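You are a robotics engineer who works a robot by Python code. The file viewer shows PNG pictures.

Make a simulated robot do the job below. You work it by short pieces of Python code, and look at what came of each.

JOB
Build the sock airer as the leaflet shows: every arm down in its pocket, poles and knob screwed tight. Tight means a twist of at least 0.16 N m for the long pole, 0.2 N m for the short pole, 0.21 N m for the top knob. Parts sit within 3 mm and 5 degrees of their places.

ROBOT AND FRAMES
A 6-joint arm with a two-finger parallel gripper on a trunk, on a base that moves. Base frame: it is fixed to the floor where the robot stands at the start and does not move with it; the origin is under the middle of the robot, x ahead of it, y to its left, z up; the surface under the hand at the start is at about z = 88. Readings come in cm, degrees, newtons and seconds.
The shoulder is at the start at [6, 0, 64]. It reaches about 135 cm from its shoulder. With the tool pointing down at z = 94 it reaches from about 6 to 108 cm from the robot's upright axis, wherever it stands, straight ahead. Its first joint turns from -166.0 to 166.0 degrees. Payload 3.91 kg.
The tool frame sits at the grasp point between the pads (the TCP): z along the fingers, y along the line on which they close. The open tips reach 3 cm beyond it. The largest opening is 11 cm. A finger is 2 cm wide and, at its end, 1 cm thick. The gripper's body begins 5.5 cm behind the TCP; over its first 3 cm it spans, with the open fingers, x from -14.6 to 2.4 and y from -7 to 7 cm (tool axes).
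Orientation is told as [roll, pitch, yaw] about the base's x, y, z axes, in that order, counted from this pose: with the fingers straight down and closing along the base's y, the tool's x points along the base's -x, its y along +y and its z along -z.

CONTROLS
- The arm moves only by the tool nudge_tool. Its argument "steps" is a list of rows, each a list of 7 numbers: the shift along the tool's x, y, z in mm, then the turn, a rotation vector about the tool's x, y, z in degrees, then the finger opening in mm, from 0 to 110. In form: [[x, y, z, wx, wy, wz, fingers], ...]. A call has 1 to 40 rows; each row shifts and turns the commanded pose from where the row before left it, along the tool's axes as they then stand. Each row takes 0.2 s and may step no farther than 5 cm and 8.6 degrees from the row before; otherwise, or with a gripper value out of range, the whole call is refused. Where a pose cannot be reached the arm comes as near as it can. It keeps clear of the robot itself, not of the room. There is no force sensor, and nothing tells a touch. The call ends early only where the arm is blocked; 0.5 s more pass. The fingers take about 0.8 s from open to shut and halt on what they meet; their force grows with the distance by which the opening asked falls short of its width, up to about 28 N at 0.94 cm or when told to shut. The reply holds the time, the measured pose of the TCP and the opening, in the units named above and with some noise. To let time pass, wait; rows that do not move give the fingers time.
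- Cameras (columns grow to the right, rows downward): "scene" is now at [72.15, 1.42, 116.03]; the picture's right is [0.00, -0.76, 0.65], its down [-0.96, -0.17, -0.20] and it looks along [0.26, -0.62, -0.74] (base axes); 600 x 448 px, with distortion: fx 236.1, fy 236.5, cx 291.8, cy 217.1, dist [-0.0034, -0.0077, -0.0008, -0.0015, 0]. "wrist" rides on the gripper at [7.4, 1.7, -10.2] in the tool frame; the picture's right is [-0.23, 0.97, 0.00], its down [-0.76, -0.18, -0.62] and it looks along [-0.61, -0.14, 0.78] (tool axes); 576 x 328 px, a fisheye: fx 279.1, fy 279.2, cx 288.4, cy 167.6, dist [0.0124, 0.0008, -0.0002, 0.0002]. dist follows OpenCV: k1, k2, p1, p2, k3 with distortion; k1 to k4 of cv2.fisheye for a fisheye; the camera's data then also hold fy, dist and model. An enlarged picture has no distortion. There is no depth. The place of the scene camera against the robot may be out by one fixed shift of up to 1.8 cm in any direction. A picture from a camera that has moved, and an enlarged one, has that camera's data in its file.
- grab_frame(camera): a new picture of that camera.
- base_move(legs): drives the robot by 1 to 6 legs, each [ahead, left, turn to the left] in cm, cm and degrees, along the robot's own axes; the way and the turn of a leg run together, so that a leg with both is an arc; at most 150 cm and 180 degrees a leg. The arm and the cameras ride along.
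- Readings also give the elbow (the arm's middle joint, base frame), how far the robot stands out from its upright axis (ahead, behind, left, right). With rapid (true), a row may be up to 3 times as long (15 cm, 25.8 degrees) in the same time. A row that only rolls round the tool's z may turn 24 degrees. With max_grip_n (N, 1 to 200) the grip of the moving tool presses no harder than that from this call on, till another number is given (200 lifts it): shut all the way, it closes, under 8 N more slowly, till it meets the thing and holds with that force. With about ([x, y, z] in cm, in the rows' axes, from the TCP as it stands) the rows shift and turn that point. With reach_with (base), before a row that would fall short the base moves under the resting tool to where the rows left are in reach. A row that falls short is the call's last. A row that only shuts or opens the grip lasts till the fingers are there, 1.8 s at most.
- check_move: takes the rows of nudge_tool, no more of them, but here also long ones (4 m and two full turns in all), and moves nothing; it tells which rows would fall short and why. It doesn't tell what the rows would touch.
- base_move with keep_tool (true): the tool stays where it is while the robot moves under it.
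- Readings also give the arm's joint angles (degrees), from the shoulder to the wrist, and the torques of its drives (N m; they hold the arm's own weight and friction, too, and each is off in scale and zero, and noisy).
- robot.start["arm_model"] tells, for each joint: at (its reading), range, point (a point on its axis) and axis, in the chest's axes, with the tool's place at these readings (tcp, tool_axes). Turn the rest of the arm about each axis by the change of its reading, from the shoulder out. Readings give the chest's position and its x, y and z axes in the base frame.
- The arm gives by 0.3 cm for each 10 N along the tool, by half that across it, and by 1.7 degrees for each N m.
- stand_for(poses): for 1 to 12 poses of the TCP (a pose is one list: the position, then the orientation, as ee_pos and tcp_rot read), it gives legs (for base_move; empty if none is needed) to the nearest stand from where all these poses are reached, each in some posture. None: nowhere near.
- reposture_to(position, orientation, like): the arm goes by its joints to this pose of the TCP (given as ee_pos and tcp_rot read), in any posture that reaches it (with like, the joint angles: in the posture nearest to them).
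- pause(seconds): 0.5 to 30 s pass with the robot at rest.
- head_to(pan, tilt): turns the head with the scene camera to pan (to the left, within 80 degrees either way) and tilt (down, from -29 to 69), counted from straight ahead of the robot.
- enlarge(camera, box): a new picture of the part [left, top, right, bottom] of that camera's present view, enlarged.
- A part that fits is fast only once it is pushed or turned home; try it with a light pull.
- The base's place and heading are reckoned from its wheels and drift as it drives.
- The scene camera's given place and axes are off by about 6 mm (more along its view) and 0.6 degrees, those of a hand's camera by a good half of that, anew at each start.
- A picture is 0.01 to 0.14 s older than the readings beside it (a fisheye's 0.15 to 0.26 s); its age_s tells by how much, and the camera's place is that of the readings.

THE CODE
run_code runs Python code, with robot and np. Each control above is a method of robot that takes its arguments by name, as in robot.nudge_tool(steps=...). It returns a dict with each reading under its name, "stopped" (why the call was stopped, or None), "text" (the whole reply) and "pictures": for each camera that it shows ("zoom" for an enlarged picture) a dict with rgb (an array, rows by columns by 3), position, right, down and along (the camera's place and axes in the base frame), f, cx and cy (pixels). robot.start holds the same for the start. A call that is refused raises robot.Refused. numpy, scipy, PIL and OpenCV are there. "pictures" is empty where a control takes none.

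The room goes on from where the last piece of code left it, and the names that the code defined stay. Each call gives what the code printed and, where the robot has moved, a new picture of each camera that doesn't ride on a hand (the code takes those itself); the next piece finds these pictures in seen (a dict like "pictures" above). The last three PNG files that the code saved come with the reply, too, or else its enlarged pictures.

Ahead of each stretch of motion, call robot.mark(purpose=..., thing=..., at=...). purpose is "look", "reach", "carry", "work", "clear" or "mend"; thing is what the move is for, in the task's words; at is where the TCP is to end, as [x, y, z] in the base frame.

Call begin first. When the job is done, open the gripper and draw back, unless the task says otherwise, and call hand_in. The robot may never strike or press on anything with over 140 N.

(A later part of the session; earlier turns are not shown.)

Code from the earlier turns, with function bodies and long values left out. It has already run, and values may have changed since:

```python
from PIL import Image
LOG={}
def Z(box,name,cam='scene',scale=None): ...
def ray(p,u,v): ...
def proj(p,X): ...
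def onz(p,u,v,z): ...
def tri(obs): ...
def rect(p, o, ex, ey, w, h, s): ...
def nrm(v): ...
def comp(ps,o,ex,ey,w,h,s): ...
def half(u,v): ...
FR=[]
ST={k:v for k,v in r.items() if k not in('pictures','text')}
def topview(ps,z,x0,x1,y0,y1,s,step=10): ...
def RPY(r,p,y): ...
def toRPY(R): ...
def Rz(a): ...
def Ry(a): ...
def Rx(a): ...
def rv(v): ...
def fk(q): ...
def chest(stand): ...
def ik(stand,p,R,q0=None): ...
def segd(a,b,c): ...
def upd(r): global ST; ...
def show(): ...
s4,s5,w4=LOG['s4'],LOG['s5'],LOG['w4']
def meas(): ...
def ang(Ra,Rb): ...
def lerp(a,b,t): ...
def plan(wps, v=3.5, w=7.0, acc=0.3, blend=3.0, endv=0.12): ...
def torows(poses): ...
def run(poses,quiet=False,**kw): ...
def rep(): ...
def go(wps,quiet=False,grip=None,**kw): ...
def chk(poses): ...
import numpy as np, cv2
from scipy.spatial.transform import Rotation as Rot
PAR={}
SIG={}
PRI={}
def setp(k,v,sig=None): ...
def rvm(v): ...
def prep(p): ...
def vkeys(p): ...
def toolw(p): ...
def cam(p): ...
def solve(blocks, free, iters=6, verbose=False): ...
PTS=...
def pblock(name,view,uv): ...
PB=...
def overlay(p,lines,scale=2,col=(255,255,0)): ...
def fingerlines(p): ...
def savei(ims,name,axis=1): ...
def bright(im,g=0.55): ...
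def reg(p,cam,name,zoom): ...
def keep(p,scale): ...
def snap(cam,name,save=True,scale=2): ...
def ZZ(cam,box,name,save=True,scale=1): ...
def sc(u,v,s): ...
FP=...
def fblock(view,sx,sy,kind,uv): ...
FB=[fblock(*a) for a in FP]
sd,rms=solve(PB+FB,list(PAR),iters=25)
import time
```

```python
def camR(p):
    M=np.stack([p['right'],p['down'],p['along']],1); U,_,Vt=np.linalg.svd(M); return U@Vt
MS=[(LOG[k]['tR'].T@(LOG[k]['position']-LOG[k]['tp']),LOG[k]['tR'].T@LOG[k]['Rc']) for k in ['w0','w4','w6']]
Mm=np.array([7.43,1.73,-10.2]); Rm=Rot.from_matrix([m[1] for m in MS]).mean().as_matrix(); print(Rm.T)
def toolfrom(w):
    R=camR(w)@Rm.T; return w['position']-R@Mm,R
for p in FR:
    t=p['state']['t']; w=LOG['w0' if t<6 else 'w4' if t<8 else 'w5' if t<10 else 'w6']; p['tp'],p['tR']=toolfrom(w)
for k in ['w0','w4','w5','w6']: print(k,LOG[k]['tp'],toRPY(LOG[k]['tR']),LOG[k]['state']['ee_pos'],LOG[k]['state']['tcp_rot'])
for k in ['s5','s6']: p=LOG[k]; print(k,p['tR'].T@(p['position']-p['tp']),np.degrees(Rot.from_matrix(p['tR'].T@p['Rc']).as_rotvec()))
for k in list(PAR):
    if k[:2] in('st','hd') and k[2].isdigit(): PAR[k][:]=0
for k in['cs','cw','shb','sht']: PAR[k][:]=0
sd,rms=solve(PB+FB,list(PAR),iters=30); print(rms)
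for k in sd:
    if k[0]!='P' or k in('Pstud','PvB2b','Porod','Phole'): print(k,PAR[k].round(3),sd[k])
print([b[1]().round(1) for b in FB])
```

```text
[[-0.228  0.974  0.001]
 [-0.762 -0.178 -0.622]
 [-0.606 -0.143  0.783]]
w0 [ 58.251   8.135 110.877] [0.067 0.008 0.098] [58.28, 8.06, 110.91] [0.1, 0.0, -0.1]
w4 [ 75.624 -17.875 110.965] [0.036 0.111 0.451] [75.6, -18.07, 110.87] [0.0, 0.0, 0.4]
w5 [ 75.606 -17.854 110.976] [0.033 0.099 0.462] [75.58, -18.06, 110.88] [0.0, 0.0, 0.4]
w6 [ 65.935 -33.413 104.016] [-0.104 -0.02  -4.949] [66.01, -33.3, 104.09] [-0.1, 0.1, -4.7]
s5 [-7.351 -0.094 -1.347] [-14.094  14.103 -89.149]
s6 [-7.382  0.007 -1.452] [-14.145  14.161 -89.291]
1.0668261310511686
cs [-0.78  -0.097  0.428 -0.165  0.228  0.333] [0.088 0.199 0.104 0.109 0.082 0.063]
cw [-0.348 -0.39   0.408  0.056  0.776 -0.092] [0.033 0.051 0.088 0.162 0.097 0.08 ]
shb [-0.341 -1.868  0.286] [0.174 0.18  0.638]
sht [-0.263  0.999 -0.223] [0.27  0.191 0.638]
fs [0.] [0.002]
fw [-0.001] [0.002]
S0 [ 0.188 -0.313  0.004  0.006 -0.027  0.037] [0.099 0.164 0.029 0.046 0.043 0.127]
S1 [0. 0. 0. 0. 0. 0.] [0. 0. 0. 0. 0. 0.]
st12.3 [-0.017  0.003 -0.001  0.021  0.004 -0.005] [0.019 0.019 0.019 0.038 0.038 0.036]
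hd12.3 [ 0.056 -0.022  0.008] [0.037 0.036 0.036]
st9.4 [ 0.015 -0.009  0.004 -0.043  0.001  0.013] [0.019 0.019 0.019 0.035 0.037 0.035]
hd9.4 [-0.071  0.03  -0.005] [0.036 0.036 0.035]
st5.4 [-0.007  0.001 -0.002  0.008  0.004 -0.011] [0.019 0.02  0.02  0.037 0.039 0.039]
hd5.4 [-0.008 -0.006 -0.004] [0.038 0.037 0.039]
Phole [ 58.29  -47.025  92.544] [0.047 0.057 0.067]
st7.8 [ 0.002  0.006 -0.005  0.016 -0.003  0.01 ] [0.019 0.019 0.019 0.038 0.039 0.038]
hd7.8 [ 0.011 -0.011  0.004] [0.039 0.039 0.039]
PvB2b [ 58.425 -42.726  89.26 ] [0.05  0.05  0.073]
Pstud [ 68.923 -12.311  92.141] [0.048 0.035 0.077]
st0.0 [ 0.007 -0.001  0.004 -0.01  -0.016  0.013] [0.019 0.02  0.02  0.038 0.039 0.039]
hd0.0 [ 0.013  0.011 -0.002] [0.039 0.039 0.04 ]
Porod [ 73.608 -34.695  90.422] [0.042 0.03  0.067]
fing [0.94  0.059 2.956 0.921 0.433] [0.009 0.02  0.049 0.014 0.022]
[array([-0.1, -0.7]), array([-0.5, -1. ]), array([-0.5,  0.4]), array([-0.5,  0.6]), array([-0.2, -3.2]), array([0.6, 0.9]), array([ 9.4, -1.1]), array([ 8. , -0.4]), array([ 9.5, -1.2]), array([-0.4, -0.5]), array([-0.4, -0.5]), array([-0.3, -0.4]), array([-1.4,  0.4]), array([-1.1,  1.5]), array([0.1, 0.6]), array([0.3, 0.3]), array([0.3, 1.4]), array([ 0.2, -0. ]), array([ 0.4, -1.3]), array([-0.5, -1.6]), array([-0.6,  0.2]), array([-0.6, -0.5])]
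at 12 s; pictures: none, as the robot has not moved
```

```python
lib2=r'''
def headR(pan,tilt):
    a=np.radians(pan); b=np.radians(tilt)
    al=np.array([np.sin(b),np.sin(a)*np.cos(b),np.cos(a)*np.cos(b)]); rt=np.array([0,-np.cos(a),np.sin(a)])
    return np.stack([rt,np.cross(al,rt),al],1)
HC=np.array([-8.5,0,-13.03]); HO=np.array([0,-2.49,11.39])
STOPS={}
def mkstop(st,w=None,s=None):
    key='st%.1f'%st['t']
    Ps=[np.array(st['ee_pos'],float)]; Rs=[RPY(*st['tcp_rot'])]
    if w is not None: a,b=toolfrom(w); Ps.append(a); Rs.append(b)
    if s is not None:
        H=headR(*st['head pan, tilt']); R=camR(s)@H.T; Ps.append(s['position']-R@(HC+H@HO)); Rs.append(R)
    STOPS[key]=dict(tp=np.mean(Ps,0),tR=Rot.from_matrix(Rs).mean().as_matrix(),all=(Ps,Rs),st=dict(st))
    setp(key,np.zeros(6),[0.08]*3+[0.12]*3)
    return key
def prep(p):
    if p.get('ok'): return
    st=p['state']; p['stop']=st.get('stop','st%.1f'%st['t']); p['ok']=True
    p['bp']=np.array(list(st['robot x, y, heading'][:2])+[0.])
    if p['cam']=='scene':
        p['hd']=st.get('hd','hd%.1f'%st['t'])
        if p['hd'] not in PAR: setp(p['hd'],st['head pan, tilt'],0.05)
def vkeys(p):
    prep(p); return [p['stop'],p['stand']]+(['cs','hc','fs',p['hd']] if p['cam']=='scene' else ['cw','fw'])
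def toolw(p):
    prep(p); e=PAR[p['stop']]; o=PAR[p['stand']]; S=STOPS[p['stop']]
    Ro=rvm(o[3:]); A=Ro@rvm(e[3:])
    return Ro@(S['tp']+e[:3]-p['bp'])+p['bp']+o[:3],A@S['tR'],A
def mount(p):
    if p['cam']=='scene':
        c=PAR['cs']; h=PAR['hc']; H=rvm(h[3:])@headR(*PAR[p['hd']]); return HC+h[:3]+H@(HO+c[:3]),H@rvm(c[3:]),PAR['fs'][0]
    c=PAR['cw']; return Mm+Rm@c[:3],Rm@rvm(c[3:]),PAR['fw'][0]
def cam(p):
    tp,tR,A=toolw(p); m,M,fs=mount(p); R=tR@M
    q={k:p[k] for k in('cx','cy','dist','model','rgb') if k in p}
    q['f']=p['f']*(1+fs); q['fy']=p.get('fy',p['f'])*(1+fs)
    q.update(position=tp+tR@m,right=R[:,0],down=R[:,1],along=R[:,2])
    return q
'''
exec(lib2)
for k in list(PAR):
    if k[:2] in('st','hd') and k[2].isdigit(): del PAR[k]
for w,s in [('w0','s0'),('w0','s3'),('w4','s4'),('w5','s5'),('w6','s6')]:
    key=mkstop(LOG[s]['state'],LOG[w],LOG[s]); S=STOPS[key]
    print(key,[ (a-S['tp']).round(2) for a in S['all'][0]],[np.degrees(Rot.from_matrix(b@S['tR'].T).as_rotvec()).round(2) for b in S['all'][1]])
for p in FR:
    p['ok']=False; t=p['state']['t']
    p['state']=dict(p['state'],stop='st0.0' if t<6 else 'st7.8' if t<10 else 'st12.3',hd='hd0.0' if t<1 else 'hd5.4' if t<8 else 'hd9.4')
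setp('hc',np.zeros(6),[0.9,0.9,0.9,0.2,0.1,0.1]); PAR['cs'][:]=0; PAR['cw'][:]=0
PB=[pblock(k,v,uv) for k,o in PTS.items() for v,uv in o.items()]; FB=[fblock(*a) for a in FP]
sd,rms=solve(PB+FB,list(PAR),iters=30); print(rms)
for k in sd:
    if k[0]!='P' or k in('Pstud','PvB2b','Porod','Phole'): print(k,PAR[k].round(3),sd[k])
print([b[1]().round(1) for b in FB])
```

```text
st0.0 [array([ 0.02, -0.03,  0.02]), array([-0.  ,  0.04, -0.02]), array([-0.02, -0.01,  0.  ])] [array([ 0.04, -0.01, -0.11]), array([ 0.  , -0.  ,  0.09]), array([-0.04,  0.01,  0.02])]
st5.4 [array([ 0.04, -0.03,  0.02]), array([-0.01,  0.05, -0.02]), array([-0.03, -0.02,  0.  ])] [array([ 0.06, -0.04, -0.09]), array([ 0.02, -0.03,  0.1 ]), array([-0.08,  0.07, -0.01])]
st7.8 [array([-0.01, -0.1 , -0.04]), array([0.01, 0.1 , 0.06]), array([-0.  , -0.  , -0.02])] [array([ 0.  , -0.08, -0.01]), array([0.04, 0.03, 0.04]), array([-0.04,  0.05, -0.02])]
st9.4 [array([-0.02, -0.11, -0.04]), array([0.01, 0.1 , 0.06]), array([ 0.01,  0.01, -0.03])] [array([-0.02, -0.05, -0.03]), array([0.02, 0.04, 0.04]), array([ 0.  ,  0.01, -0.01])]
st12.3 [array([0.04, 0.09, 0.04]), array([-0.04, -0.03, -0.03]), array([-0.  , -0.06, -0.01])] [array([0.04, 0.07, 0.13]), array([ 0.03, -0.05, -0.12]), array([-0.07, -0.01, -0.02])]
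1.057886373285016
cs [-0.821  0.076  0.358 -0.411  0.319  0.357] [0.114 0.2   0.113 0.144 0.191 0.093]
cw [-0.358 -0.331  0.393  0.384  0.771 -0.001] [0.033 0.057 0.082 0.186 0.103 0.095]
fs [0.002] [0.002]
fw [0.001] [0.002]
S0 [ 0.133 -0.617  0.004 -0.    -0.009  0.151] [0.16  0.24  0.03  0.048 0.046 0.178]
S1 [0. 0. 0. 0. 0. 0.] [0. 0. 0. 0. 0. 0.]
Phole [ 58.338 -46.862  92.656] [0.094 0.108 0.106]
PvB2b [ 58.454 -42.615  89.398] [0.097 0.099 0.114]
Pstud [ 68.916 -12.461  92.206] [0.082 0.082 0.105]
Porod [ 73.487 -34.698  90.476] [0.075 0.073 0.106]
fing [0.947 0.06  2.958 0.96  0.419] [0.01  0.018 0.049 0.017 0.019]
st0.0 [ 0.003 -0.016  0.028 -0.079 -0.001  0.046] [0.079 0.079 0.072 0.093 0.105 0.115]
st7.8 [-0.066 -0.009 -0.02  -0.023  0.047 -0.016] [0.063 0.066 0.062 0.089 0.092 0.084]
st12.3 [ 0.062  0.025 -0.009  0.062 -0.045 -0.066] [0.063 0.067 0.062 0.095 0.096 0.086]
hc [-0.133 -1.026 -0.291  0.007  0.01   0.062] [0.214 0.107 0.103 0.176 0.094 0.081]
hd9.4 [ 0.089 18.   ] [0.048 0.047]
hd5.4 [-54.884  20.03 ] [0.046 0.044]
hd0.0 [-40.205 -15.327] [0.046 0.046]
[array([ 0. , -0.1]), array([-0.2, -0. ]), array([-0.4,  0.3]), array([-0.4,  0.8]), array([ 0.1, -2.6]), array([0.3, 0.4]), array([-0.6, -2.4]), array([-0.1, -0. ]), array([-0.5, -3.9]), array([ 0.4, -3.1]), array([-0.1, -1.2]), array([ 0.6, -4.5]), array([-0.4,  1.7]), array([0.3, 2.6]), array([1.4, 0.5]), array([0. , 1.9]), array([-0.3,  2.8]), array([-0.5,  0.1]), array([ 0.5, -0.6]), array([-0.2, -0.5]), array([-0.5,  0.3]), array([-0.4,  0. ])]
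at 12 s; pictures: none, as the robot has not moved
```

```python
print(ST['head pan, tilt'],LOG['s5']['state']['head pan, tilt'],LOG['s6']['state']['finger_gap'])
for p in FR:
    if p['state']['t']>10: p['ok']=False; p['state']['hd']='hd12.3'
PB=[pblock(k,v,uv) for k,o in PTS.items() for v,uv in o.items()]; FB=[fblock(*a) for a in FP]
SIG['hd12.3'][:]=1
sd,rms=solve(PB+FB,list(PAR),iters=30); print(rms)
for k in sd:
    if k[0]!='P' or k in('Pstud','PvB2b','Porod','Phole'): print(k,PAR[k].round(3),sd[k])
print([b[1]().round(1) for b in FB])
```

```text
[0.1, 18.0] [0.0, 18.0] 7.0
0.9463697795837922
cs [-0.833  0.037  0.381 -0.471  0.329  0.34 ] [0.113 0.201 0.112 0.142 0.191 0.093]
cw [-0.345 -0.319  0.457  0.425  0.735  0.016] [0.032 0.057 0.082 0.185 0.097 0.106]
fs [0.001] [0.002]
fw [-0.] [0.002]
S0 [ 0.189 -0.618  0.004  0.001 -0.007  0.154] [0.16  0.24  0.03  0.048 0.046 0.178]
S1 [0. 0. 0. 0. 0. 0.] [0. 0. 0. 0. 0. 0.]
Phole [ 58.317 -46.878  92.643] [0.094 0.109 0.104]
PvB2b [ 58.43  -42.629  89.378] [0.096 0.1   0.113]
Pstud [ 68.904 -12.47   92.214] [0.083 0.081 0.105]
Porod [ 73.479 -34.694  90.466] [0.075 0.073 0.105]
fing [0.934 0.046 2.958 0.919 0.414] [0.009 0.018 0.049 0.014 0.019]
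st0.0 [ 0.005 -0.016  0.025 -0.069 -0.002  0.047] [0.079 0.079 0.072 0.093 0.104 0.115]
st7.8 [-0.041 -0.009 -0.049 -0.018 -0.008 -0.007] [0.064 0.066 0.062 0.09  0.092 0.084]
st12.3 [ 0.036  0.024  0.023  0.07  -0.006 -0.058] [0.063 0.067 0.062 0.095 0.096 0.086]
hc [-0.061 -1.036 -0.311  0.008  0.024  0.06 ] [0.213 0.106 0.103 0.175 0.094 0.082]
hd9.4 [ 0.089 18.006] [0.048 0.047]
hd5.4 [-54.879  20.024] [0.046 0.044]
hd0.0 [-40.211 -15.326] [0.046 0.046]
hd12.3 [ 0.097 17.814] [0.054 0.053]
[array([ 0.1, -0. ]), array([-0.3, -0.4]), array([-0.2,  1. ]), array([-0.5,  0.8]), array([-0.1, -3. ]), array([0.4, 1. ]), array([-0.3,  0.1]), array([-0.2,  1.7]), array([-0.5, -0.2]), array([ 0.4, -0.4]), array([0.1, 0.6]), array([ 0.8, -0.6]), array([-0.4, -0. ]), array([ 0. , -0.1]), array([1.5, 0. ]), array([-0.2,  0.2]), array([-0.4,  0.2]), array([-0.7, -0.3]), array([ 0.5, -0.4]), array([-0.5, -0.8]), array([-0.5,  0.2]), array([-0.4, -0.5])]
at 12 s; pictures: none, as the robot has not moved
```

```python
lib3=r'''
from scipy.spatial import ConvexHull
from scipy.ndimage import map_coordinates, gaussian_filter
def ring(xy,z): return np.c_[xy,np.full(len(xy),z)]
def circ(r,n=36,ph=0): a=np.arange(n)*2*np.pi/n+ph; return np.c_[r*np.cos(a),r*np.sin(a)]
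def rrect(x0,x1,y0,y1,r,k=3):
    if r<=0: return np.array([(x1,y1),(x0,y1),(x0,y0),(x1,y0)],float)
    out=[]
    for i,(cx,cy) in enumerate([(x1-r,y1-r),(x0+r,y1-r),(x0+r,y0+r),(x1-r,y0+r)]):
        a=np.radians(i*90+np.linspace(0,90,k)); out.append(np.c_[cx+r*np.cos(a),cy+r*np.sin(a)])
    return np.concatenate(out)
def rbox(x0,x1,y0,y1,z0,z1,r):
    r=max(r,0.01); c=r*0.293; q=0.2*r
    lv=[(r-q,z0),(c,z0+c),(0,z0+r),(0,z1-r),(c,z1-c),(r-q,z1)]
    return np.array([ring(rrect(x0+d,x1-d,y0+d,y1-d,r-d),z) for d,z in lv])
def lathe(prof,n=36): return np.array([ring(circ(r,n),z) for r,z in prof])
# piece: (rings, ringflags, sideflag) flags: S sharp, s silhouette only, - skip ; decal: (points, None, closed)
def g_pole(P,which):
    L=P['L'+which][0]; r,rr,lr,lt=P['pole']; b=0.05
    return [(lathe([(r-b,0),(r,b),(r,L-b),(r-b,L)]),'sssS','s'),(lathe([(rr,L),(rr,L+lr)],24),'--','s'),(lathe([(0.33,L+lt-0.25),(0.29,L+lt)],24),'-s','s'),(lathe([(rr,L+lr),(rr,L+lt-0.25)],12),'--','-')]
def g_hub(P,_):
    Ro,hw,H,rb,hb,rh,po,pi,pw=P['hub']; out=[]; xy=[]
    for k in range(6):
        c,s=np.cos(k*np.pi/3),np.sin(k*np.pi/3); M=np.array([[c,s],[-s,c]]); xy+=list(np.array([(Ro,-hw),(Ro,hw)])@M)
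        a=np.arcsin(pw/pi)*np.linspace(1,-1,5)
        out.append((ring(np.r_[[(po,-pw),(po,pw)],np.c_[pi*np.cos(a),pi*np.sin(a)]]@M,H),None,True))
    xy=np.array(xy)
    return [(np.array([ring(xy,0),ring(xy,H)]),'sS','s'),(lathe([(rb,H),(rb,H+hb)]),'-S','s'),(ring(circ(rh,24),H+hb),None,True)]+out
def g_base(P,_):
    a,h,bv,rb,hb,hs,rt=P['base']; b=0.05
    return [(rbox(-a,a,-a,a,0,h,bv),'--ssss','s'),(lathe([(rb,h),(rb,h+hb-b),(rb-b,h+hb)],20),'-ss','s'),(lathe([(0.39,h+hb),(0.39,h+hb+hs-0.25)],24),'--','s'),(lathe([(0.33,h+hb+hs-0.25),(rt,h+hb+hs)],24),'-S','-')]
def g_arm(P,which):
    # origin: peg centre at the bar's underside; x along the bar
    L=P['LA'+which][0]; w,h,bv,x0,pl,pw,ph,hl,hh=P['arm']
    return [(rbox(-x0,L-x0,-w,w,0,h,bv),'ssssss','s'),(np.array([ring(rrect(-pl,pl,-pw,pw,0),-ph),ring(rrect(-pl,pl,-pw,pw,0),0)]),'s-','s'),(rbox(L-x0-hl,L-x0,-w,w,h,h+hh,bv),'--ssss','s')]
def g_knob(P,_):
    rn,hn,R,H,b=P['knob']
    return [(lathe([(rn,0),(rn,hn)]),'s-','s'),(lathe([(R-b,hn),(R,hn+b),(R,H-b),(R-b,H)],12),'ssss','s')]
def g_box(P,k):
    a,b,h=P[k]; return [(rbox(-a,a,-b,b,0,h,0.06),'--ssss','s')]
KIND={'pole':(g_pole,lambda w:['pole','L'+w]),'hub':(g_hub,lambda w:['hub']),'base':(g_base,lambda w:['base']),'arm':(g_arm,lambda w:['arm','LA'+w]),'knob':(g_knob,lambda w:['knob']),'box':(g_box,lambda w:[w])}
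OBJ={}; _GC={}
def addobj(name,kind,which,pos,R,sig,parent=None):
    OBJ[name]=dict(kind=kind,which=which,R=np.array(R,float),parent=parent); setp('o'+name,np.r_[pos,0,0,0],sig)
def okeys(name):
    o=OBJ[name]; k=['o'+name]+KIND[o['kind']][1](o['which']); par=o['parent']
    while par and par!='tool':
        if par=='mat': k.append('zmat'); break
        k.append('o'+par); par=OBJ[par]['parent']
    return k
def geom(name):
    o=OBJ[name]; g,ks=KIND[o['kind']]; key=(o['kind'],o['which'])+tuple(np.concatenate([PAR[k] for k in ks(o['which'])]))
    if key not in _GC:
        if len(_GC)>3000: _GC.clear()
        G=g(PAR,o['which']); _GC[key]=(G,np.concatenate([x[0].reshape(-1,3) for x in G]))
    return _GC[key]
def opose(name,p=None):
    o=OBJ[name]; v=PAR['o'+name]; t=v[:3].copy(); R=rvm(v[3:])@o['R']; par=o['parent']
    if par=='mat': t[2]+=PAR['zmat'][0]
    elif par=='tool':
        if p is not None: tp,tR,_=toolw(p); return tp+tR@t,tR@R
    elif par: a,A=opose(par,p); return a+A@t,A@R
    return t,R
def hull(V): return ConvexHull(V).equations
def occluders(p,names):
    out=[]
    for n in names:
        t,R=opose(n,p)
        for rg,fl,_ in geom(n)[0]:
            if fl is None: continue
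            V=rg.reshape(-1,3)
            if rg.shape[1]>=24: V=rg[:,::2].reshape(-1,3)
            W=V@R.T+t; out.append((np.unique(hull(W).round(4),axis=0),W.mean(0),np.linalg.norm(W-W.mean(0),axis=1).max(),n))
    tp,tR,_=toolw(p); g=p['state']['finger_gap']/2
    bx=[(-2.55,2.55,-7.3,7.3,-14,-5.3)] if p['cam']=='wrist' else []
    for s in(-1,1): bx+=[(-1.15,1.15,s*(g-0.08),s*(g+1.25),-5.5,3.15),(-1.2,1.2,s*g,s*(g+2.1),-5.5,0.8)]
    for b in bx:
        W=np.array([(x,y,z) for x in b[:2] for y in b[2:4] for z in b[4:]])@tR.T+tp; out.append((np.unique(hull(W).round(4),axis=0),W.mean(0),np.linalg.norm(W-W.mean(0),axis=1).max(),'tool'))
    return out
def hidden(c,X,occ,me):
    D=X-c; L=np.linalg.norm(D,axis=1); U=D/L[:,None]; hid=np.zeros(len(X),bool)
    for E,m,r,n in occ:
        s=np.clip(U@(m-c),0,L); i=np.nonzero((np.linalg.norm(c+U*s[:,None]-m,axis=1)<r+0.2)&~hid)[0]
        if not len(i): continue
        a=E[:,:3]@c+E[:,3]+(0.025 if n==me else -0.04); b=U[i]@E[:,:3].T
        with np.errstate(divide='ignore',invalid='ignore'): t=-a/b
        t0=np.where(b<0,t,0).max(1); t1=np.minimum(np.where(b>0,t,1e9).min(1),L[i]-(0.02 if n==me else 0.15))
        hid[i]=np.maximum(t0,0)<t1
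    return hid
def edges(name,p,q):
    G,V=geom(name); t,R=opose(name,p); c=R.T@(q['position']-t); E=[]; o=0
    for rg,fl,sf in G:
        if fl is None:
            n=len(rg)
            if c[2]>rg[0,2]+0.15*np.linalg.norm(c-rg[0]): E+=[(o+j,o+(j+1)%n) for j in range(n)]
            o+=n; continue
        m,n,_=rg.shape; nx=np.roll(rg,-1,1)
        N=np.cross(nx[1:]-rg[:-1],rg[1:]-nx[:-1]); F=np.einsum('ijk,ijk->ij',N,c-rg[:-1])>0
        FF=np.concatenate([np.full((1,n),c[2]<rg[0,0,2]),F,np.full((1,n),c[2]>rg[-1,0,2])])
        for i in range(m):
            if fl[i]=='-': continue
            k=(FF[i]|FF[i+1]) if fl[i]=='S' else (FF[i]^FF[i+1])
            E+=[(o+i*n+j,o+i*n+(j+1)%n) for j in np.nonzero(k)[0]]
        if sf!='-':
            k=(F|np.roll(F,1,1)) if sf=='S' else F^np.roll(F,1,1)
            E+=[(o+i*n+j,o+(i+1)*n+j) for i,j in zip(*np.nonzero(k))]
        o+=m*n
    return np.array(E,int).reshape(-1,2),V@R.T+t
def samples(name,p,q,occ,step):
    E,W=edges(name,p,q); H,Wd=p['rgb'].shape[:2]
    dep=(W-q['position'])@q['along']; E=E[(dep[E[:,0]]>0.3)|(dep[E[:,1]]>0.3)]
    if not len(E): return None
    d=np.linalg.norm((W[E[:,0]]+W[E[:,1]])/2-q['position'],axis=1); ln=np.linalg.norm(W[E[:,0]]-W[E[:,1]],axis=1)*q['f']/d
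    cum=np.r_[0,np.cumsum(ln)]; s=np.arange(step/2,cum[-1],step)
    if not len(s): return None
    i=np.searchsorted(cum,s)-1; t=((s-cum[i])/ln[i])[:,None]; a,b=E[i,0],E[i,1]
    X=W[a]*(1-t)+W[b]*t; uv=proj(q,X); T=proj(q,X+(W[b]-W[a])*1e-3)-uv; tn=np.linalg.norm(T,axis=1)
    k=(uv[:,0]>4)&(uv[:,0]<Wd-5)&(uv[:,1]>4)&(uv[:,1]<H-5)&((X-q['position'])@q['along']>0.5)&(tn*1e3>0.25*ln[i])
    if p.get('model')=='fisheye': k&=np.hypot(uv[:,0]-288,uv[:,1]-167)<295
    if not k.any(): return None
    k[k]=~hidden(q['position'],X[k],occ,name)
    if not k.any(): return None
    T=T[k]/tn[k,None]
    return a[k],b[k],t[k],uv[k],np.c_[-T[:,1],T[:,0]]
def feat(p):
    if 'ft' not in p:
        im=p['rgb'].astype(np.float32); p['ft']=[gaussian_filter(im[...,c],0.7) for c in range(3)]
    return p['ft']
def search(p,uv,N,rad):
    s=np.arange(-rad-1.5,rad+1.51,0.5); T=np.c_[N[:,1],-N[:,0]]
    P=uv[:,None,None]+s[None,:,None,None]*N[:,None,None]+np.array([-1.,0,1])[None,None,:,None]*T[:,None,None]
    pr=np.stack([map_coordinates(f,[P[...,1],P[...,0]],order=1,mode='nearest').mean(2) for f in feat(p)],-1)
    d=(pr[:,2:]-pr[:,:-2]); m=d.mean(2,keepdims=True); g=np.sqrt((m[...,0]**2)+3*((d-m)**2).sum(2)); s=s[1:-1]
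    pk=np.zeros_like(g,bool); pk[:,1:-1]=(g[:,1:-1]>=g[:,:-2])&(g[:,1:-1]>g[:,2:])
    sco=np.where(pk,g*np.exp(-0.5*(s/(0.8*rad))**2),0); j=np.clip(sco.argmax(1),2,len(s)-3); I=np.arange(len(j))
    w=np.stack([g[I,j+k] for k in(-2,-1,0,1,2)],1); w=np.maximum(w-0.5*w[:,2:3],0)+1e-9
    off=s[j]+0.5*(w@np.arange(-2,3))/w.sum(1)
    return off,(g[I,j]>4.5)&(sco.max(1)>0)
def inview(name,p,q):
    t,R=opose(name,p); W=geom(name)[1][::3]@R.T+t; W=np.r_[W,[(W[0]*a+W[-1]*(1-a)) for a in np.linspace(0,1,9)]]; H,Wd=p['rgb'].shape[:2]
    k=(W-q['position'])@q['along']>0.3
    if not k.any(): return False
    uv=proj(q,W[k]); return uv[:,0].max()>0 and uv[:,0].min()<Wd and uv[:,1].max()>0 and uv[:,1].min()<H
def eblocks(p,names=None,rad=3.,radmm=0.,step=7,sig=0.6,neff=25):
    q=cam(p); vis=[n for n in p['objs'] if inview(n,p,q)]; use=[n for n in vis if (names is None or n in names) and n not in p.get('skip',())]; out=[]
    if not use: return out
    occ=occluders(p,vis)
    for n in use:
        S=samples(n,p,q,occ,step)
        if S is None or len(S[0])<4: continue
        a,b,t,uv,N=S; tt,RR=opose(n,p); d=np.linalg.norm(geom(n)[1][a].mean(0)@RR.T+tt-q['position']); pxmm=q['f']/d/10
        off,ok=search(p,uv,N,max(rad,radmm*pxmm))
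        if ok.sum()<4: continue
        a,b,t,N=a[ok],b[ok],t[ok],N[ok]; m=uv[ok]+off[ok,None]*N; sg=np.hypot(sig,0.08*pxmm)
        def fn(n=n,a=a,b=b,t=t,N=N,m=m,sg=sg):
            V=geom(n)[1]; tt,RR=opose(n,p); return ((proj(cam(p),(V[a]*(1-t)+V[b]*t)@RR.T+tt)-m)*N).sum(1)/sg
        fn.info=(p['name'],n,m,sg)
        out.append((vkeys(p)+okeys(n),fn,min(1,neff/len(a))))
    return out
def draw(p,scale=2,names=None,g=1.0):
    q=cam(p); vis=[n for n in p['objs'] if inview(n,p,q)]; occ=occluders(p,vis)
    im=np.array(Image.fromarray(p['rgb']).resize((int(p['rgb'].shape[1]*scale),int(p['rgb'].shape[0]*scale)),Image.LANCZOS))
    if g!=1: im=bright(im,g)
    for n in vis:
        if names and n not in names: continue
        S=samples(n,p,q,occ,5/scale)
        if S is None: continue
        for u in (S[3]+0.5)*scale-0.5: cv2.circle(im,tuple(int(x) for x in np.round(u*16)),12,(0,255,0) if OBJ[n]['parent']=='tool' else (255,255,0),-1,cv2.LINE_AA,4)
    return im
'''
exec(lib3)
for k in ['hd0.0','hd5.4','hd9.4','hd12.3']: SIG[k][:]=0.15
setp('zmat',89.38,0.5)
setp('pole',[1.4,0.4,3.3,4.2],0.3); setp('Lo',14,1); setp('Lb',10,1)
setp('hub',[4.2,0.63,2.05,1.4,1.2,0.45,3.66,1.9,0.62],0.3)
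setp('base',[6.5,1.0,0.15,1.4,1.0,0.85,0.29],[0.4,0.4,0.1,0.3,0.4,0.3,0.1])
setp('arm',[0.57,1.2,0.12,0.8,0.8,0.55,1.8,0.8,0.8],[0.2,0.3,0.05,0,0.2,0.2,0.3,0.3,0.3]); setp('LAo',19,1); setp('LAb',15,1)
setp('knob',[1.0,1.1,1.6,3.0,0.15],[0.3,0.4,0.3,0.4,0.1])
P_=lambda k:PAR['P'+k]
hc_=P_('hole'); d=(P_('Do+')+P_('Do-'))/2-(P_('Ao+')+P_('Ao-'))/2; hyaw=np.degrees(np.arctan2(d[1],d[0])); print(hyaw)
addobj('bhub','hub','',[hc_[0],hc_[1],0],Rz(hyaw),[1,1,0,0,0,5],'mat')
d=P_('brFL')-P_('brFR'); byaw=np.degrees(np.arctan2(d[1],d[0]))-90; print(byaw)
addobj('base','base','',[*P_('stud')[:2],0],Rz(byaw),[1,1,0,0,0,3],'mat')
u=Rz(byaw)[:,0]
for nm,w,k,L in [('opole','o','obt',14),('bpole','b','bbt',10)]:
    addobj(nm,'pole',w,[*(P_(k)-u*L)[:2],1.35],Rz(byaw)@Ry(90),[1,1,0.3,0.3,0.3,3],'mat')
c5,c4,cw4,cw6=cam(s5),cam(s4),cam(w4),cam(LOG['w6'])
print('knob',tri([(c4,*half(476,477)),(c5,*half(1173,590)),(cam(LOG['zw6_hub']),*half(690,1085))]))
print('ohub',[onz(c4,*half(u,v),91.45) for u,v in [(338,37),(362,35),(305,65),(303,90),(385,198),(409,197)]],onz(c4,*half(389,118),92.65))
ends=[(133,270),(207,277),(288,286),(371,294),(451,302),(526,311),(603,319),(681,328),(758,336),(830,343),(903,351),(976,359)]
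print(tri([(c5,*half(526,309)),(cam(LOG['zw4_3']),*sc(160,239,1.25))]),tri([(c5,*half(976,357)),(cam(LOG['zw4_2']),*sc(282,248,1.25))]))
print(np.array([onz(c5,*half(*e),92.6) for e in ends]))
print(onz(cam(LOG['zw4_3']),*sc(178,588,1.25),93.3),onz(cam(LOG['zw4_3']),*sc(251,525,1.25),93.3))
```

```text
-22.221090364756087
-5.563753714708795
knob (array([ 67.056, -50.279,  91.641]), [array([0.7, 0.3]), array([-0.2, -0.6]), array([ 1.4, -0.6])])
ohub [array([ 92.423, -44.157,  91.45 ]), array([ 92.885, -45.467,  91.45 ]), array([ 90.829, -42.318,  91.45 ]), array([ 89.789, -42.035,  91.45 ]), array([ 85.616, -45.612,  91.45 ]), array([ 85.808, -47.174,  91.45 ])] [ 89.2   -45.601  92.65 ]
(array([ 81.522, -15.856,  92.266]), [array([-0.2, -0. ]), array([-0.3,  0. ])]) (array([ 79.674, -34.666,  92.702]), [array([-0.2,  0. ]), array([-0.2,  0.2])])
[[ 83.026  -0.526  92.6  ]
 [ 82.749  -3.411  92.6  ]
 [ 82.406  -6.545  92.6  ]
 [ 82.105  -9.78   92.6  ]
 [ 81.805 -12.925  92.6  ]
 [ 81.464 -15.905  92.6  ]
 [ 81.158 -19.009  92.6  ]
 [ 80.809 -22.2    92.6  ]
 [ 80.495 -25.397  92.6  ]
 [ 80.218 -28.433  92.6  ]
 [ 79.898 -31.574  92.6  ]
 [ 79.575 -34.791  92.6  ]]
[ 97.772 -17.519  93.3  ] [ 94.64  -14.007  93.3  ]
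at 12 s; pictures: none, as the robot has not moved
```

```python
cols='obobbobooobob'
cols=['o','b','o','b','b','o','b','o','o','b','o','b']
setp('LAo',16.2,1.5); setp('LAb',12.8,1.5)
ARMS=[]
for i,(e,c) in enumerate(zip(ends,cols)):
    X=onz(c5,*half(*e),92.6)+u*0.8; nm=f'{c}{i}'; ARMS.append(nm)
    addobj(nm,'arm',c,[X[0],X[1],2.0],Rz(byaw),[1,1,0.3,0.1,0.1,2],'mat')
addobj('ohub','hub','',[89.2,-45.6,0],Rz(np.degrees(np.arctan2(-44.81+45.6,92.65-89.2))),[1,1,0,0,0,8],'mat')
addobj('knob','knob','',[67.06,-50.28,0],Rz(0),[1,1,0,0,0,15],'mat'); setp('knob',[1.0,0.8,1.35,2.3,0.15],[0.3,0.4,0.3,0.4,0.1])
SCENE=ARMS+['ohub','bhub','base','opole','bpole','knob']
for p in FR: p['objs']=list(SCENE)
savei([draw(LOG['z5_a2'],1.2),draw(LOG['z5_poles'],1.2)],'a')
savei([draw(LOG['zw4_3'],1.2),draw(LOG['z4_ohub'],1.2)],'b')
savei([draw(LOG['z5_base'],1.2),draw(LOG['z_arms1'],1.2)],'c')
```

```text
at 12 s; pictures: a.png, b.png, c.png
```

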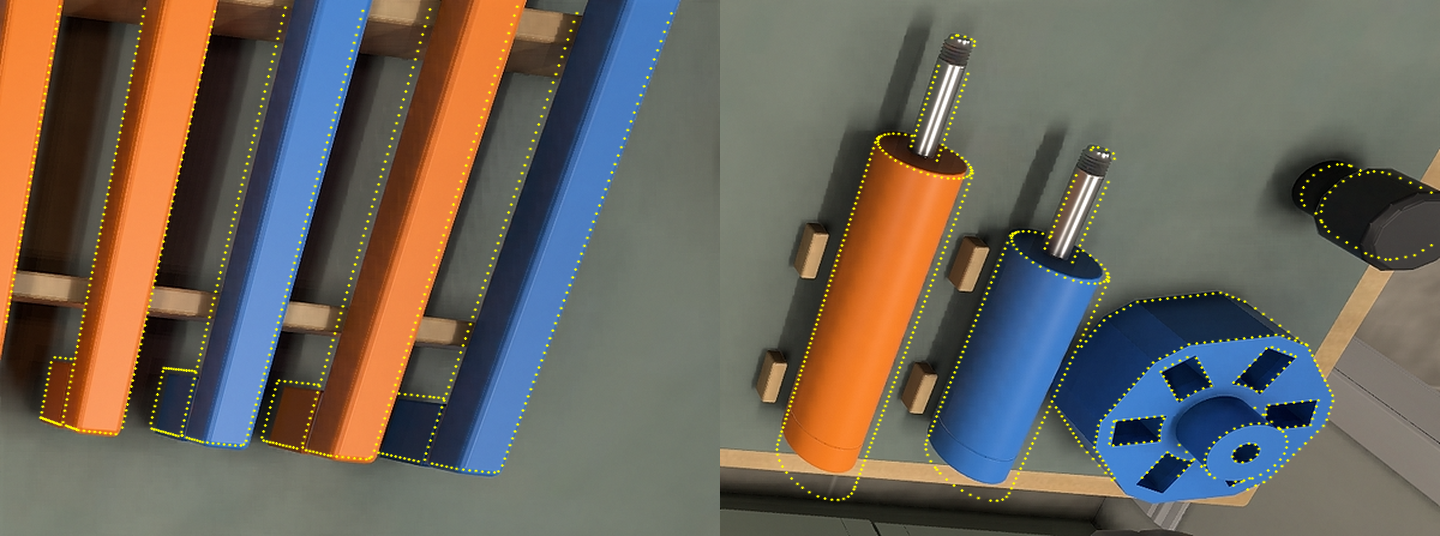

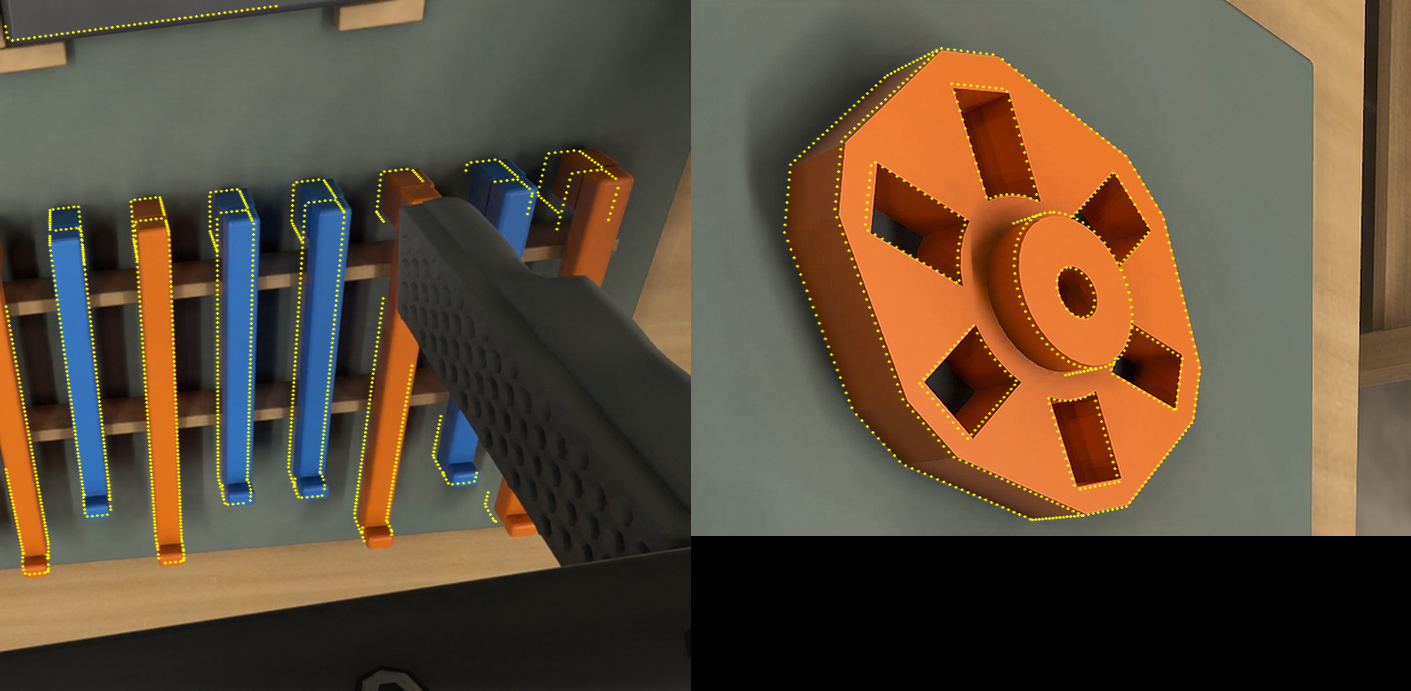

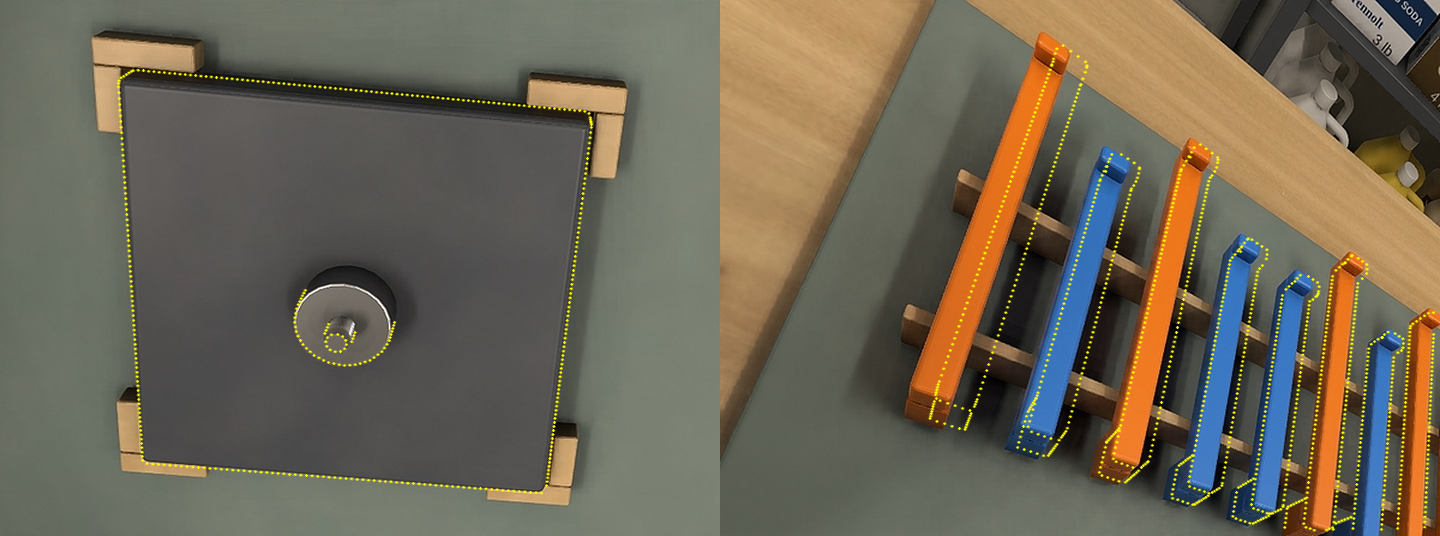

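```python
vv=Rz(byaw)[:,1]; X5=PAR['oo5'][:3].copy()
for i,nm in enumerate(ARMS):
    X=X5+vv*3.2*(5-i); PAR['o'+nm][:2]=X[:2]; PRI['o'+nm][:2]=X[:2]
for nm,w,k,L in [('opole','o','obt',13.0),('bpole','b','bbt',9.2)]:
    setp('L'+w,L,1); addobj(nm,'pole',w,[*(P_(k)-u*L)[:2],1.3],Rz(byaw)@Ry(90),[1,1,0.3,0.1,0.1,3],'mat')
PAR['pole'][0]=1.3; PAR['base'][0]=6.45
setp('knob',[1.1,1.0,1.55,2.7,0.15],[0.3,0.4,0.3,0.4,0.1]); PAR['oknob'][:2]=[67.05,-49.9]
def fit(views,free,names=None,sched=(2.0,1.0,0.5),extra=[],rad=2.5,verbose=True,iters=3,**kw):
    for mm in sched:
        t=time.time(); B=[b for p in views for b in eblocks(p,names,rad=rad,radmm=mm,**kw)]
        sd,rms=solve(B+extra,free,iters=iters)
        if verbose: print('mm',mm,'blocks',len(B),'rms %.2f'%rms,'%.1fs'%(time.time()-t))
    return sd,B
VIEWS=[p for p in FR if p['name'] not in('w5','body3','z5_f0','z5_f1','z6_f0','z6_f1','zw6_f0','zw6_f1')]
shape=['zmat','pole','Lo','Lb','hub','base','arm','LAo','LAb','knob']
sd,B=fit([p for p in VIEWS if p.get('zoom')],shape[1:]+['o'+n for n in SCENE],sched=(2.5,1.5),iters=2)
for k in sd: print(k,PAR[k])
```

```text
mm 2.5 blocks 125 rms 1.83 4.7s
mm 1.5 blocks 126 rms 1.48 3.6s
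pole [1.333 0.38  3.302 4.155]
Lo [12.941]
Lb [9.337]
hub [4.155 0.642 2.117 1.335 1.191 0.46  3.576 1.879 0.628]
base [6.487 0.956 0.15  1.345 1.165 0.767 0.296]
arm [0.583 1.172 0.164 0.8   0.777 0.601 1.584 0.818 0.741]
LAo [16.739]
LAb [13.252]
knob [1.091 0.997 1.551 2.69  0.126]
oo0 [83.808 -0.057  1.916  0.009  0.075  0.616]
ob1 [83.512 -3.207  1.856 -0.011  0.136  0.03 ]
oo2 [83.158 -6.434  1.936  0.034  0.103 -0.051]
ob3 [82.825 -9.555  1.797 -0.031  0.231 -0.043]
ob4 [ 82.493 -12.744   1.789   0.01    0.144  -0.049]
oo5 [ 82.198 -15.92    1.835   0.105   0.155  -0.092]
ob6 [ 81.948 -19.138   1.798  -0.021   0.144  -0.258]
oo7 [ 81.556 -22.307   1.928   0.058   0.407  -0.255]
oo8 [ 81.227 -25.482   1.926   0.004   0.178  -0.135]
ob9 [ 80.884 -28.662   1.92    0.09    0.123  -0.174]
oo10 [ 80.561 -31.847   1.906   0.019  -0.012  -0.091]
ob11 [ 80.293 -35.041   1.877   0.004  -0.17   -0.13 ]
oohub [ 89.194 -45.576   0.      0.      0.      0.287]
obhub [ 58.35  -46.83    0.      0.      0.     -0.031]
obase [ 68.932 -12.485   0.      0.      0.     -0.221]
oopole [ 56.445 -32.925   1.219   0.007   0.004  -0.25 ]
obpole [ 55.996 -38.842   1.251  -0.005  -0.024  -0.226]
oknob [ 67.089 -50.049   0.      0.      0.     -0.162]
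at 12 s; pictures: none, as the robot has not moved
```

```python
for nm in ARMS:
    SIG['o'+nm][3:5]=0.02; PRI['o'+nm][2]=1.85
CAL=['cs','cw','hc','fs','fw','fing']
allfree=[k for k in PAR if k[0]!='P']
sd,B=fit(VIEWS,allfree,sched=(1.5,1.0,0.6,0.4),extra=FB,iters=3)
for k in sd: print(k,PAR[k],sd[k])
savei([draw(LOG['z5_a2'],1.2),draw(LOG['z5_poles'],1.2)],'a')
savei([draw(LOG['zw4_3'],1.2),draw(LOG['zw6_hub'],1.2)],'b')
savei([draw(LOG['z5_stud'],1.2),draw(LOG['z_arms1'],1.2)],'c')
```

```text
mm 1.5 blocks 231 rms 1.09 15.7s
mm 1.0 blocks 231 rms 1.01 14.5s
mm 0.6 blocks 231 rms 0.98 16.3s
mm 0.4 blocks 231 rms 0.95 17.1s
cs [-0.865 -0.057  0.421 -0.516  0.313  0.395] [0.016 0.032 0.044 0.077 0.047 0.097]
cw [-0.28  -0.297  0.254  0.462  0.545  0.034] [0.016 0.036 0.056 0.062 0.051 0.079]
fs [0.001] [0.001]
fw [0.001] [0.]
S0 [ 0.301 -0.22   0.004 -0.001 -0.006 -0.077] [0.138 0.202 0.029 0.046 0.042 0.135]
S1 [0. 0. 0. 0. 0. 0.] [0. 0. 0. 0. 0. 0.]
fing [0.954 0.101 2.959 0.963 0.463] [0.01  0.014 0.049 0.016 0.017]
st0.0 [ 0.008 -0.006  0.031 -0.038  0.004  0.011] [0.079 0.079 0.059 0.068 0.07  0.114]
st7.8 [-0.049  0.044 -0.009 -0.041 -0.018  0.002] [0.058 0.059 0.05  0.052 0.06  0.079]
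st12.3 [ 0.043 -0.04  -0.017 -0.04   0.044 -0.034] [0.058 0.06  0.051 0.052 0.062 0.079]
hc [-0.103 -1.092 -0.414  0.006  0.024  0.043] [0.042 0.028 0.07  0.095 0.065 0.083]
hd9.4 [ 0.094 17.998] [0.075 0.085]
hd5.4 [-54.942  20.074] [0.076 0.091]
hd0.0 [-40.196 -15.308] [0.081 0.081]
hd12.3 [ 0.141 17.968] [0.075 0.085]
zmat [89.172] [0.083]
pole [1.344 0.39  3.305 4.19 ] [0.004 0.003 0.3   0.014]
Lo [13.025] [0.035]
Lb [9.528] [0.026]
hub [4.206 0.642 2.198 1.351 1.205 0.462 3.622 1.906 0.636] [0.012 0.008 0.008 0.006 0.007 0.01  0.011 0.008 0.004]
base [6.49  1.306 0.152 1.34  1.121 0.751 0.298] [0.018 0.03  0.034 0.004 0.02  0.013 0.004]
arm [0.587 1.168 0.153 0.8   0.798 0.599 1.618 0.736 0.785] [0.002 0.008 0.006 0.    0.002 0.002 0.008 0.025 0.015]
LAo [16.788] [0.044]
LAb [13.288] [0.035]
knob [1.086 1.111 1.568 2.723 0.063] [0.007 0.023 0.006 0.022 0.024]
obhub [ 58.184 -47.093   0.      0.      0.      0.   ] [0.077 0.083 0.    0.    0.    0.133]
obase [ 69.033 -12.435   0.      0.      0.     -0.27 ] [0.061 0.065 0.    0.    0.    0.113]
oopole [ 56.364 -32.998   1.348  -0.003   0.053  -0.333] [0.07  0.065 0.013 0.099 0.05  0.109]
obpole [ 55.753 -38.973   1.347   0.005   0.012  -0.281] [0.074 0.072 0.012 0.1   0.062 0.114]
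oo0 [83.913  0.136  1.992 -0.    -0.004 -0.222] [0.079 0.091 0.026 0.02  0.02  0.113]
ob1 [83.574 -3.081  2.013 -0.001 -0.003 -0.221] [0.075 0.085 0.025 0.02  0.02  0.114]
oo2 [83.257 -6.281  2.007 -0.001  0.001 -0.291] [0.072 0.079 0.024 0.02  0.02  0.112]
ob3 [82.925 -9.488  2.01  -0.001  0.004 -0.306] [0.069 0.074 0.022 0.02  0.02  0.112]
ob4 [ 82.601 -12.694   2.007  -0.      0.001  -0.281] [0.066 0.069 0.021 0.02  0.02  0.112]
oo5 [ 82.271 -15.891   2.021   0.003  -0.001  -0.291] [0.065 0.065 0.021 0.02  0.02  0.112]
ob6 [ 81.946 -19.117   1.998  -0.004   0.     -0.299] [0.063 0.062 0.021 0.02  0.02  0.114]
oo7 [ 81.615 -22.321   2.012  -0.001   0.004  -0.312] [0.062 0.06  0.018 0.02  0.019 0.111]
oo8 [ 81.292 -25.527   2.024   0.002   0.005  -0.253] [0.061 0.059 0.017 0.02  0.019 0.113]
ob9 [ 80.957 -28.732   2.023   0.004   0.002  -0.288] [0.061 0.06  0.016 0.02  0.02  0.118]
oo10 [ 80.626 -31.937   2.022   0.002  -0.003  -0.277] [0.062 0.061 0.015 0.02  0.019 0.112]
ob11 [ 80.3   -35.141   2.017   0.001  -0.001  -0.333] [0.063 0.064 0.014 0.02  0.02  0.115]
oohub [ 89.345 -45.854   0.      0.      0.      0.364] [0.083 0.084 0.    0.    0.    0.157]
oknob [ 67.024 -50.371   0.      0.      0.      1.746] [0.073 0.086 0.    0.    0.    0.684]
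at 12 s; pictures: a.png, b.png, c.png
```

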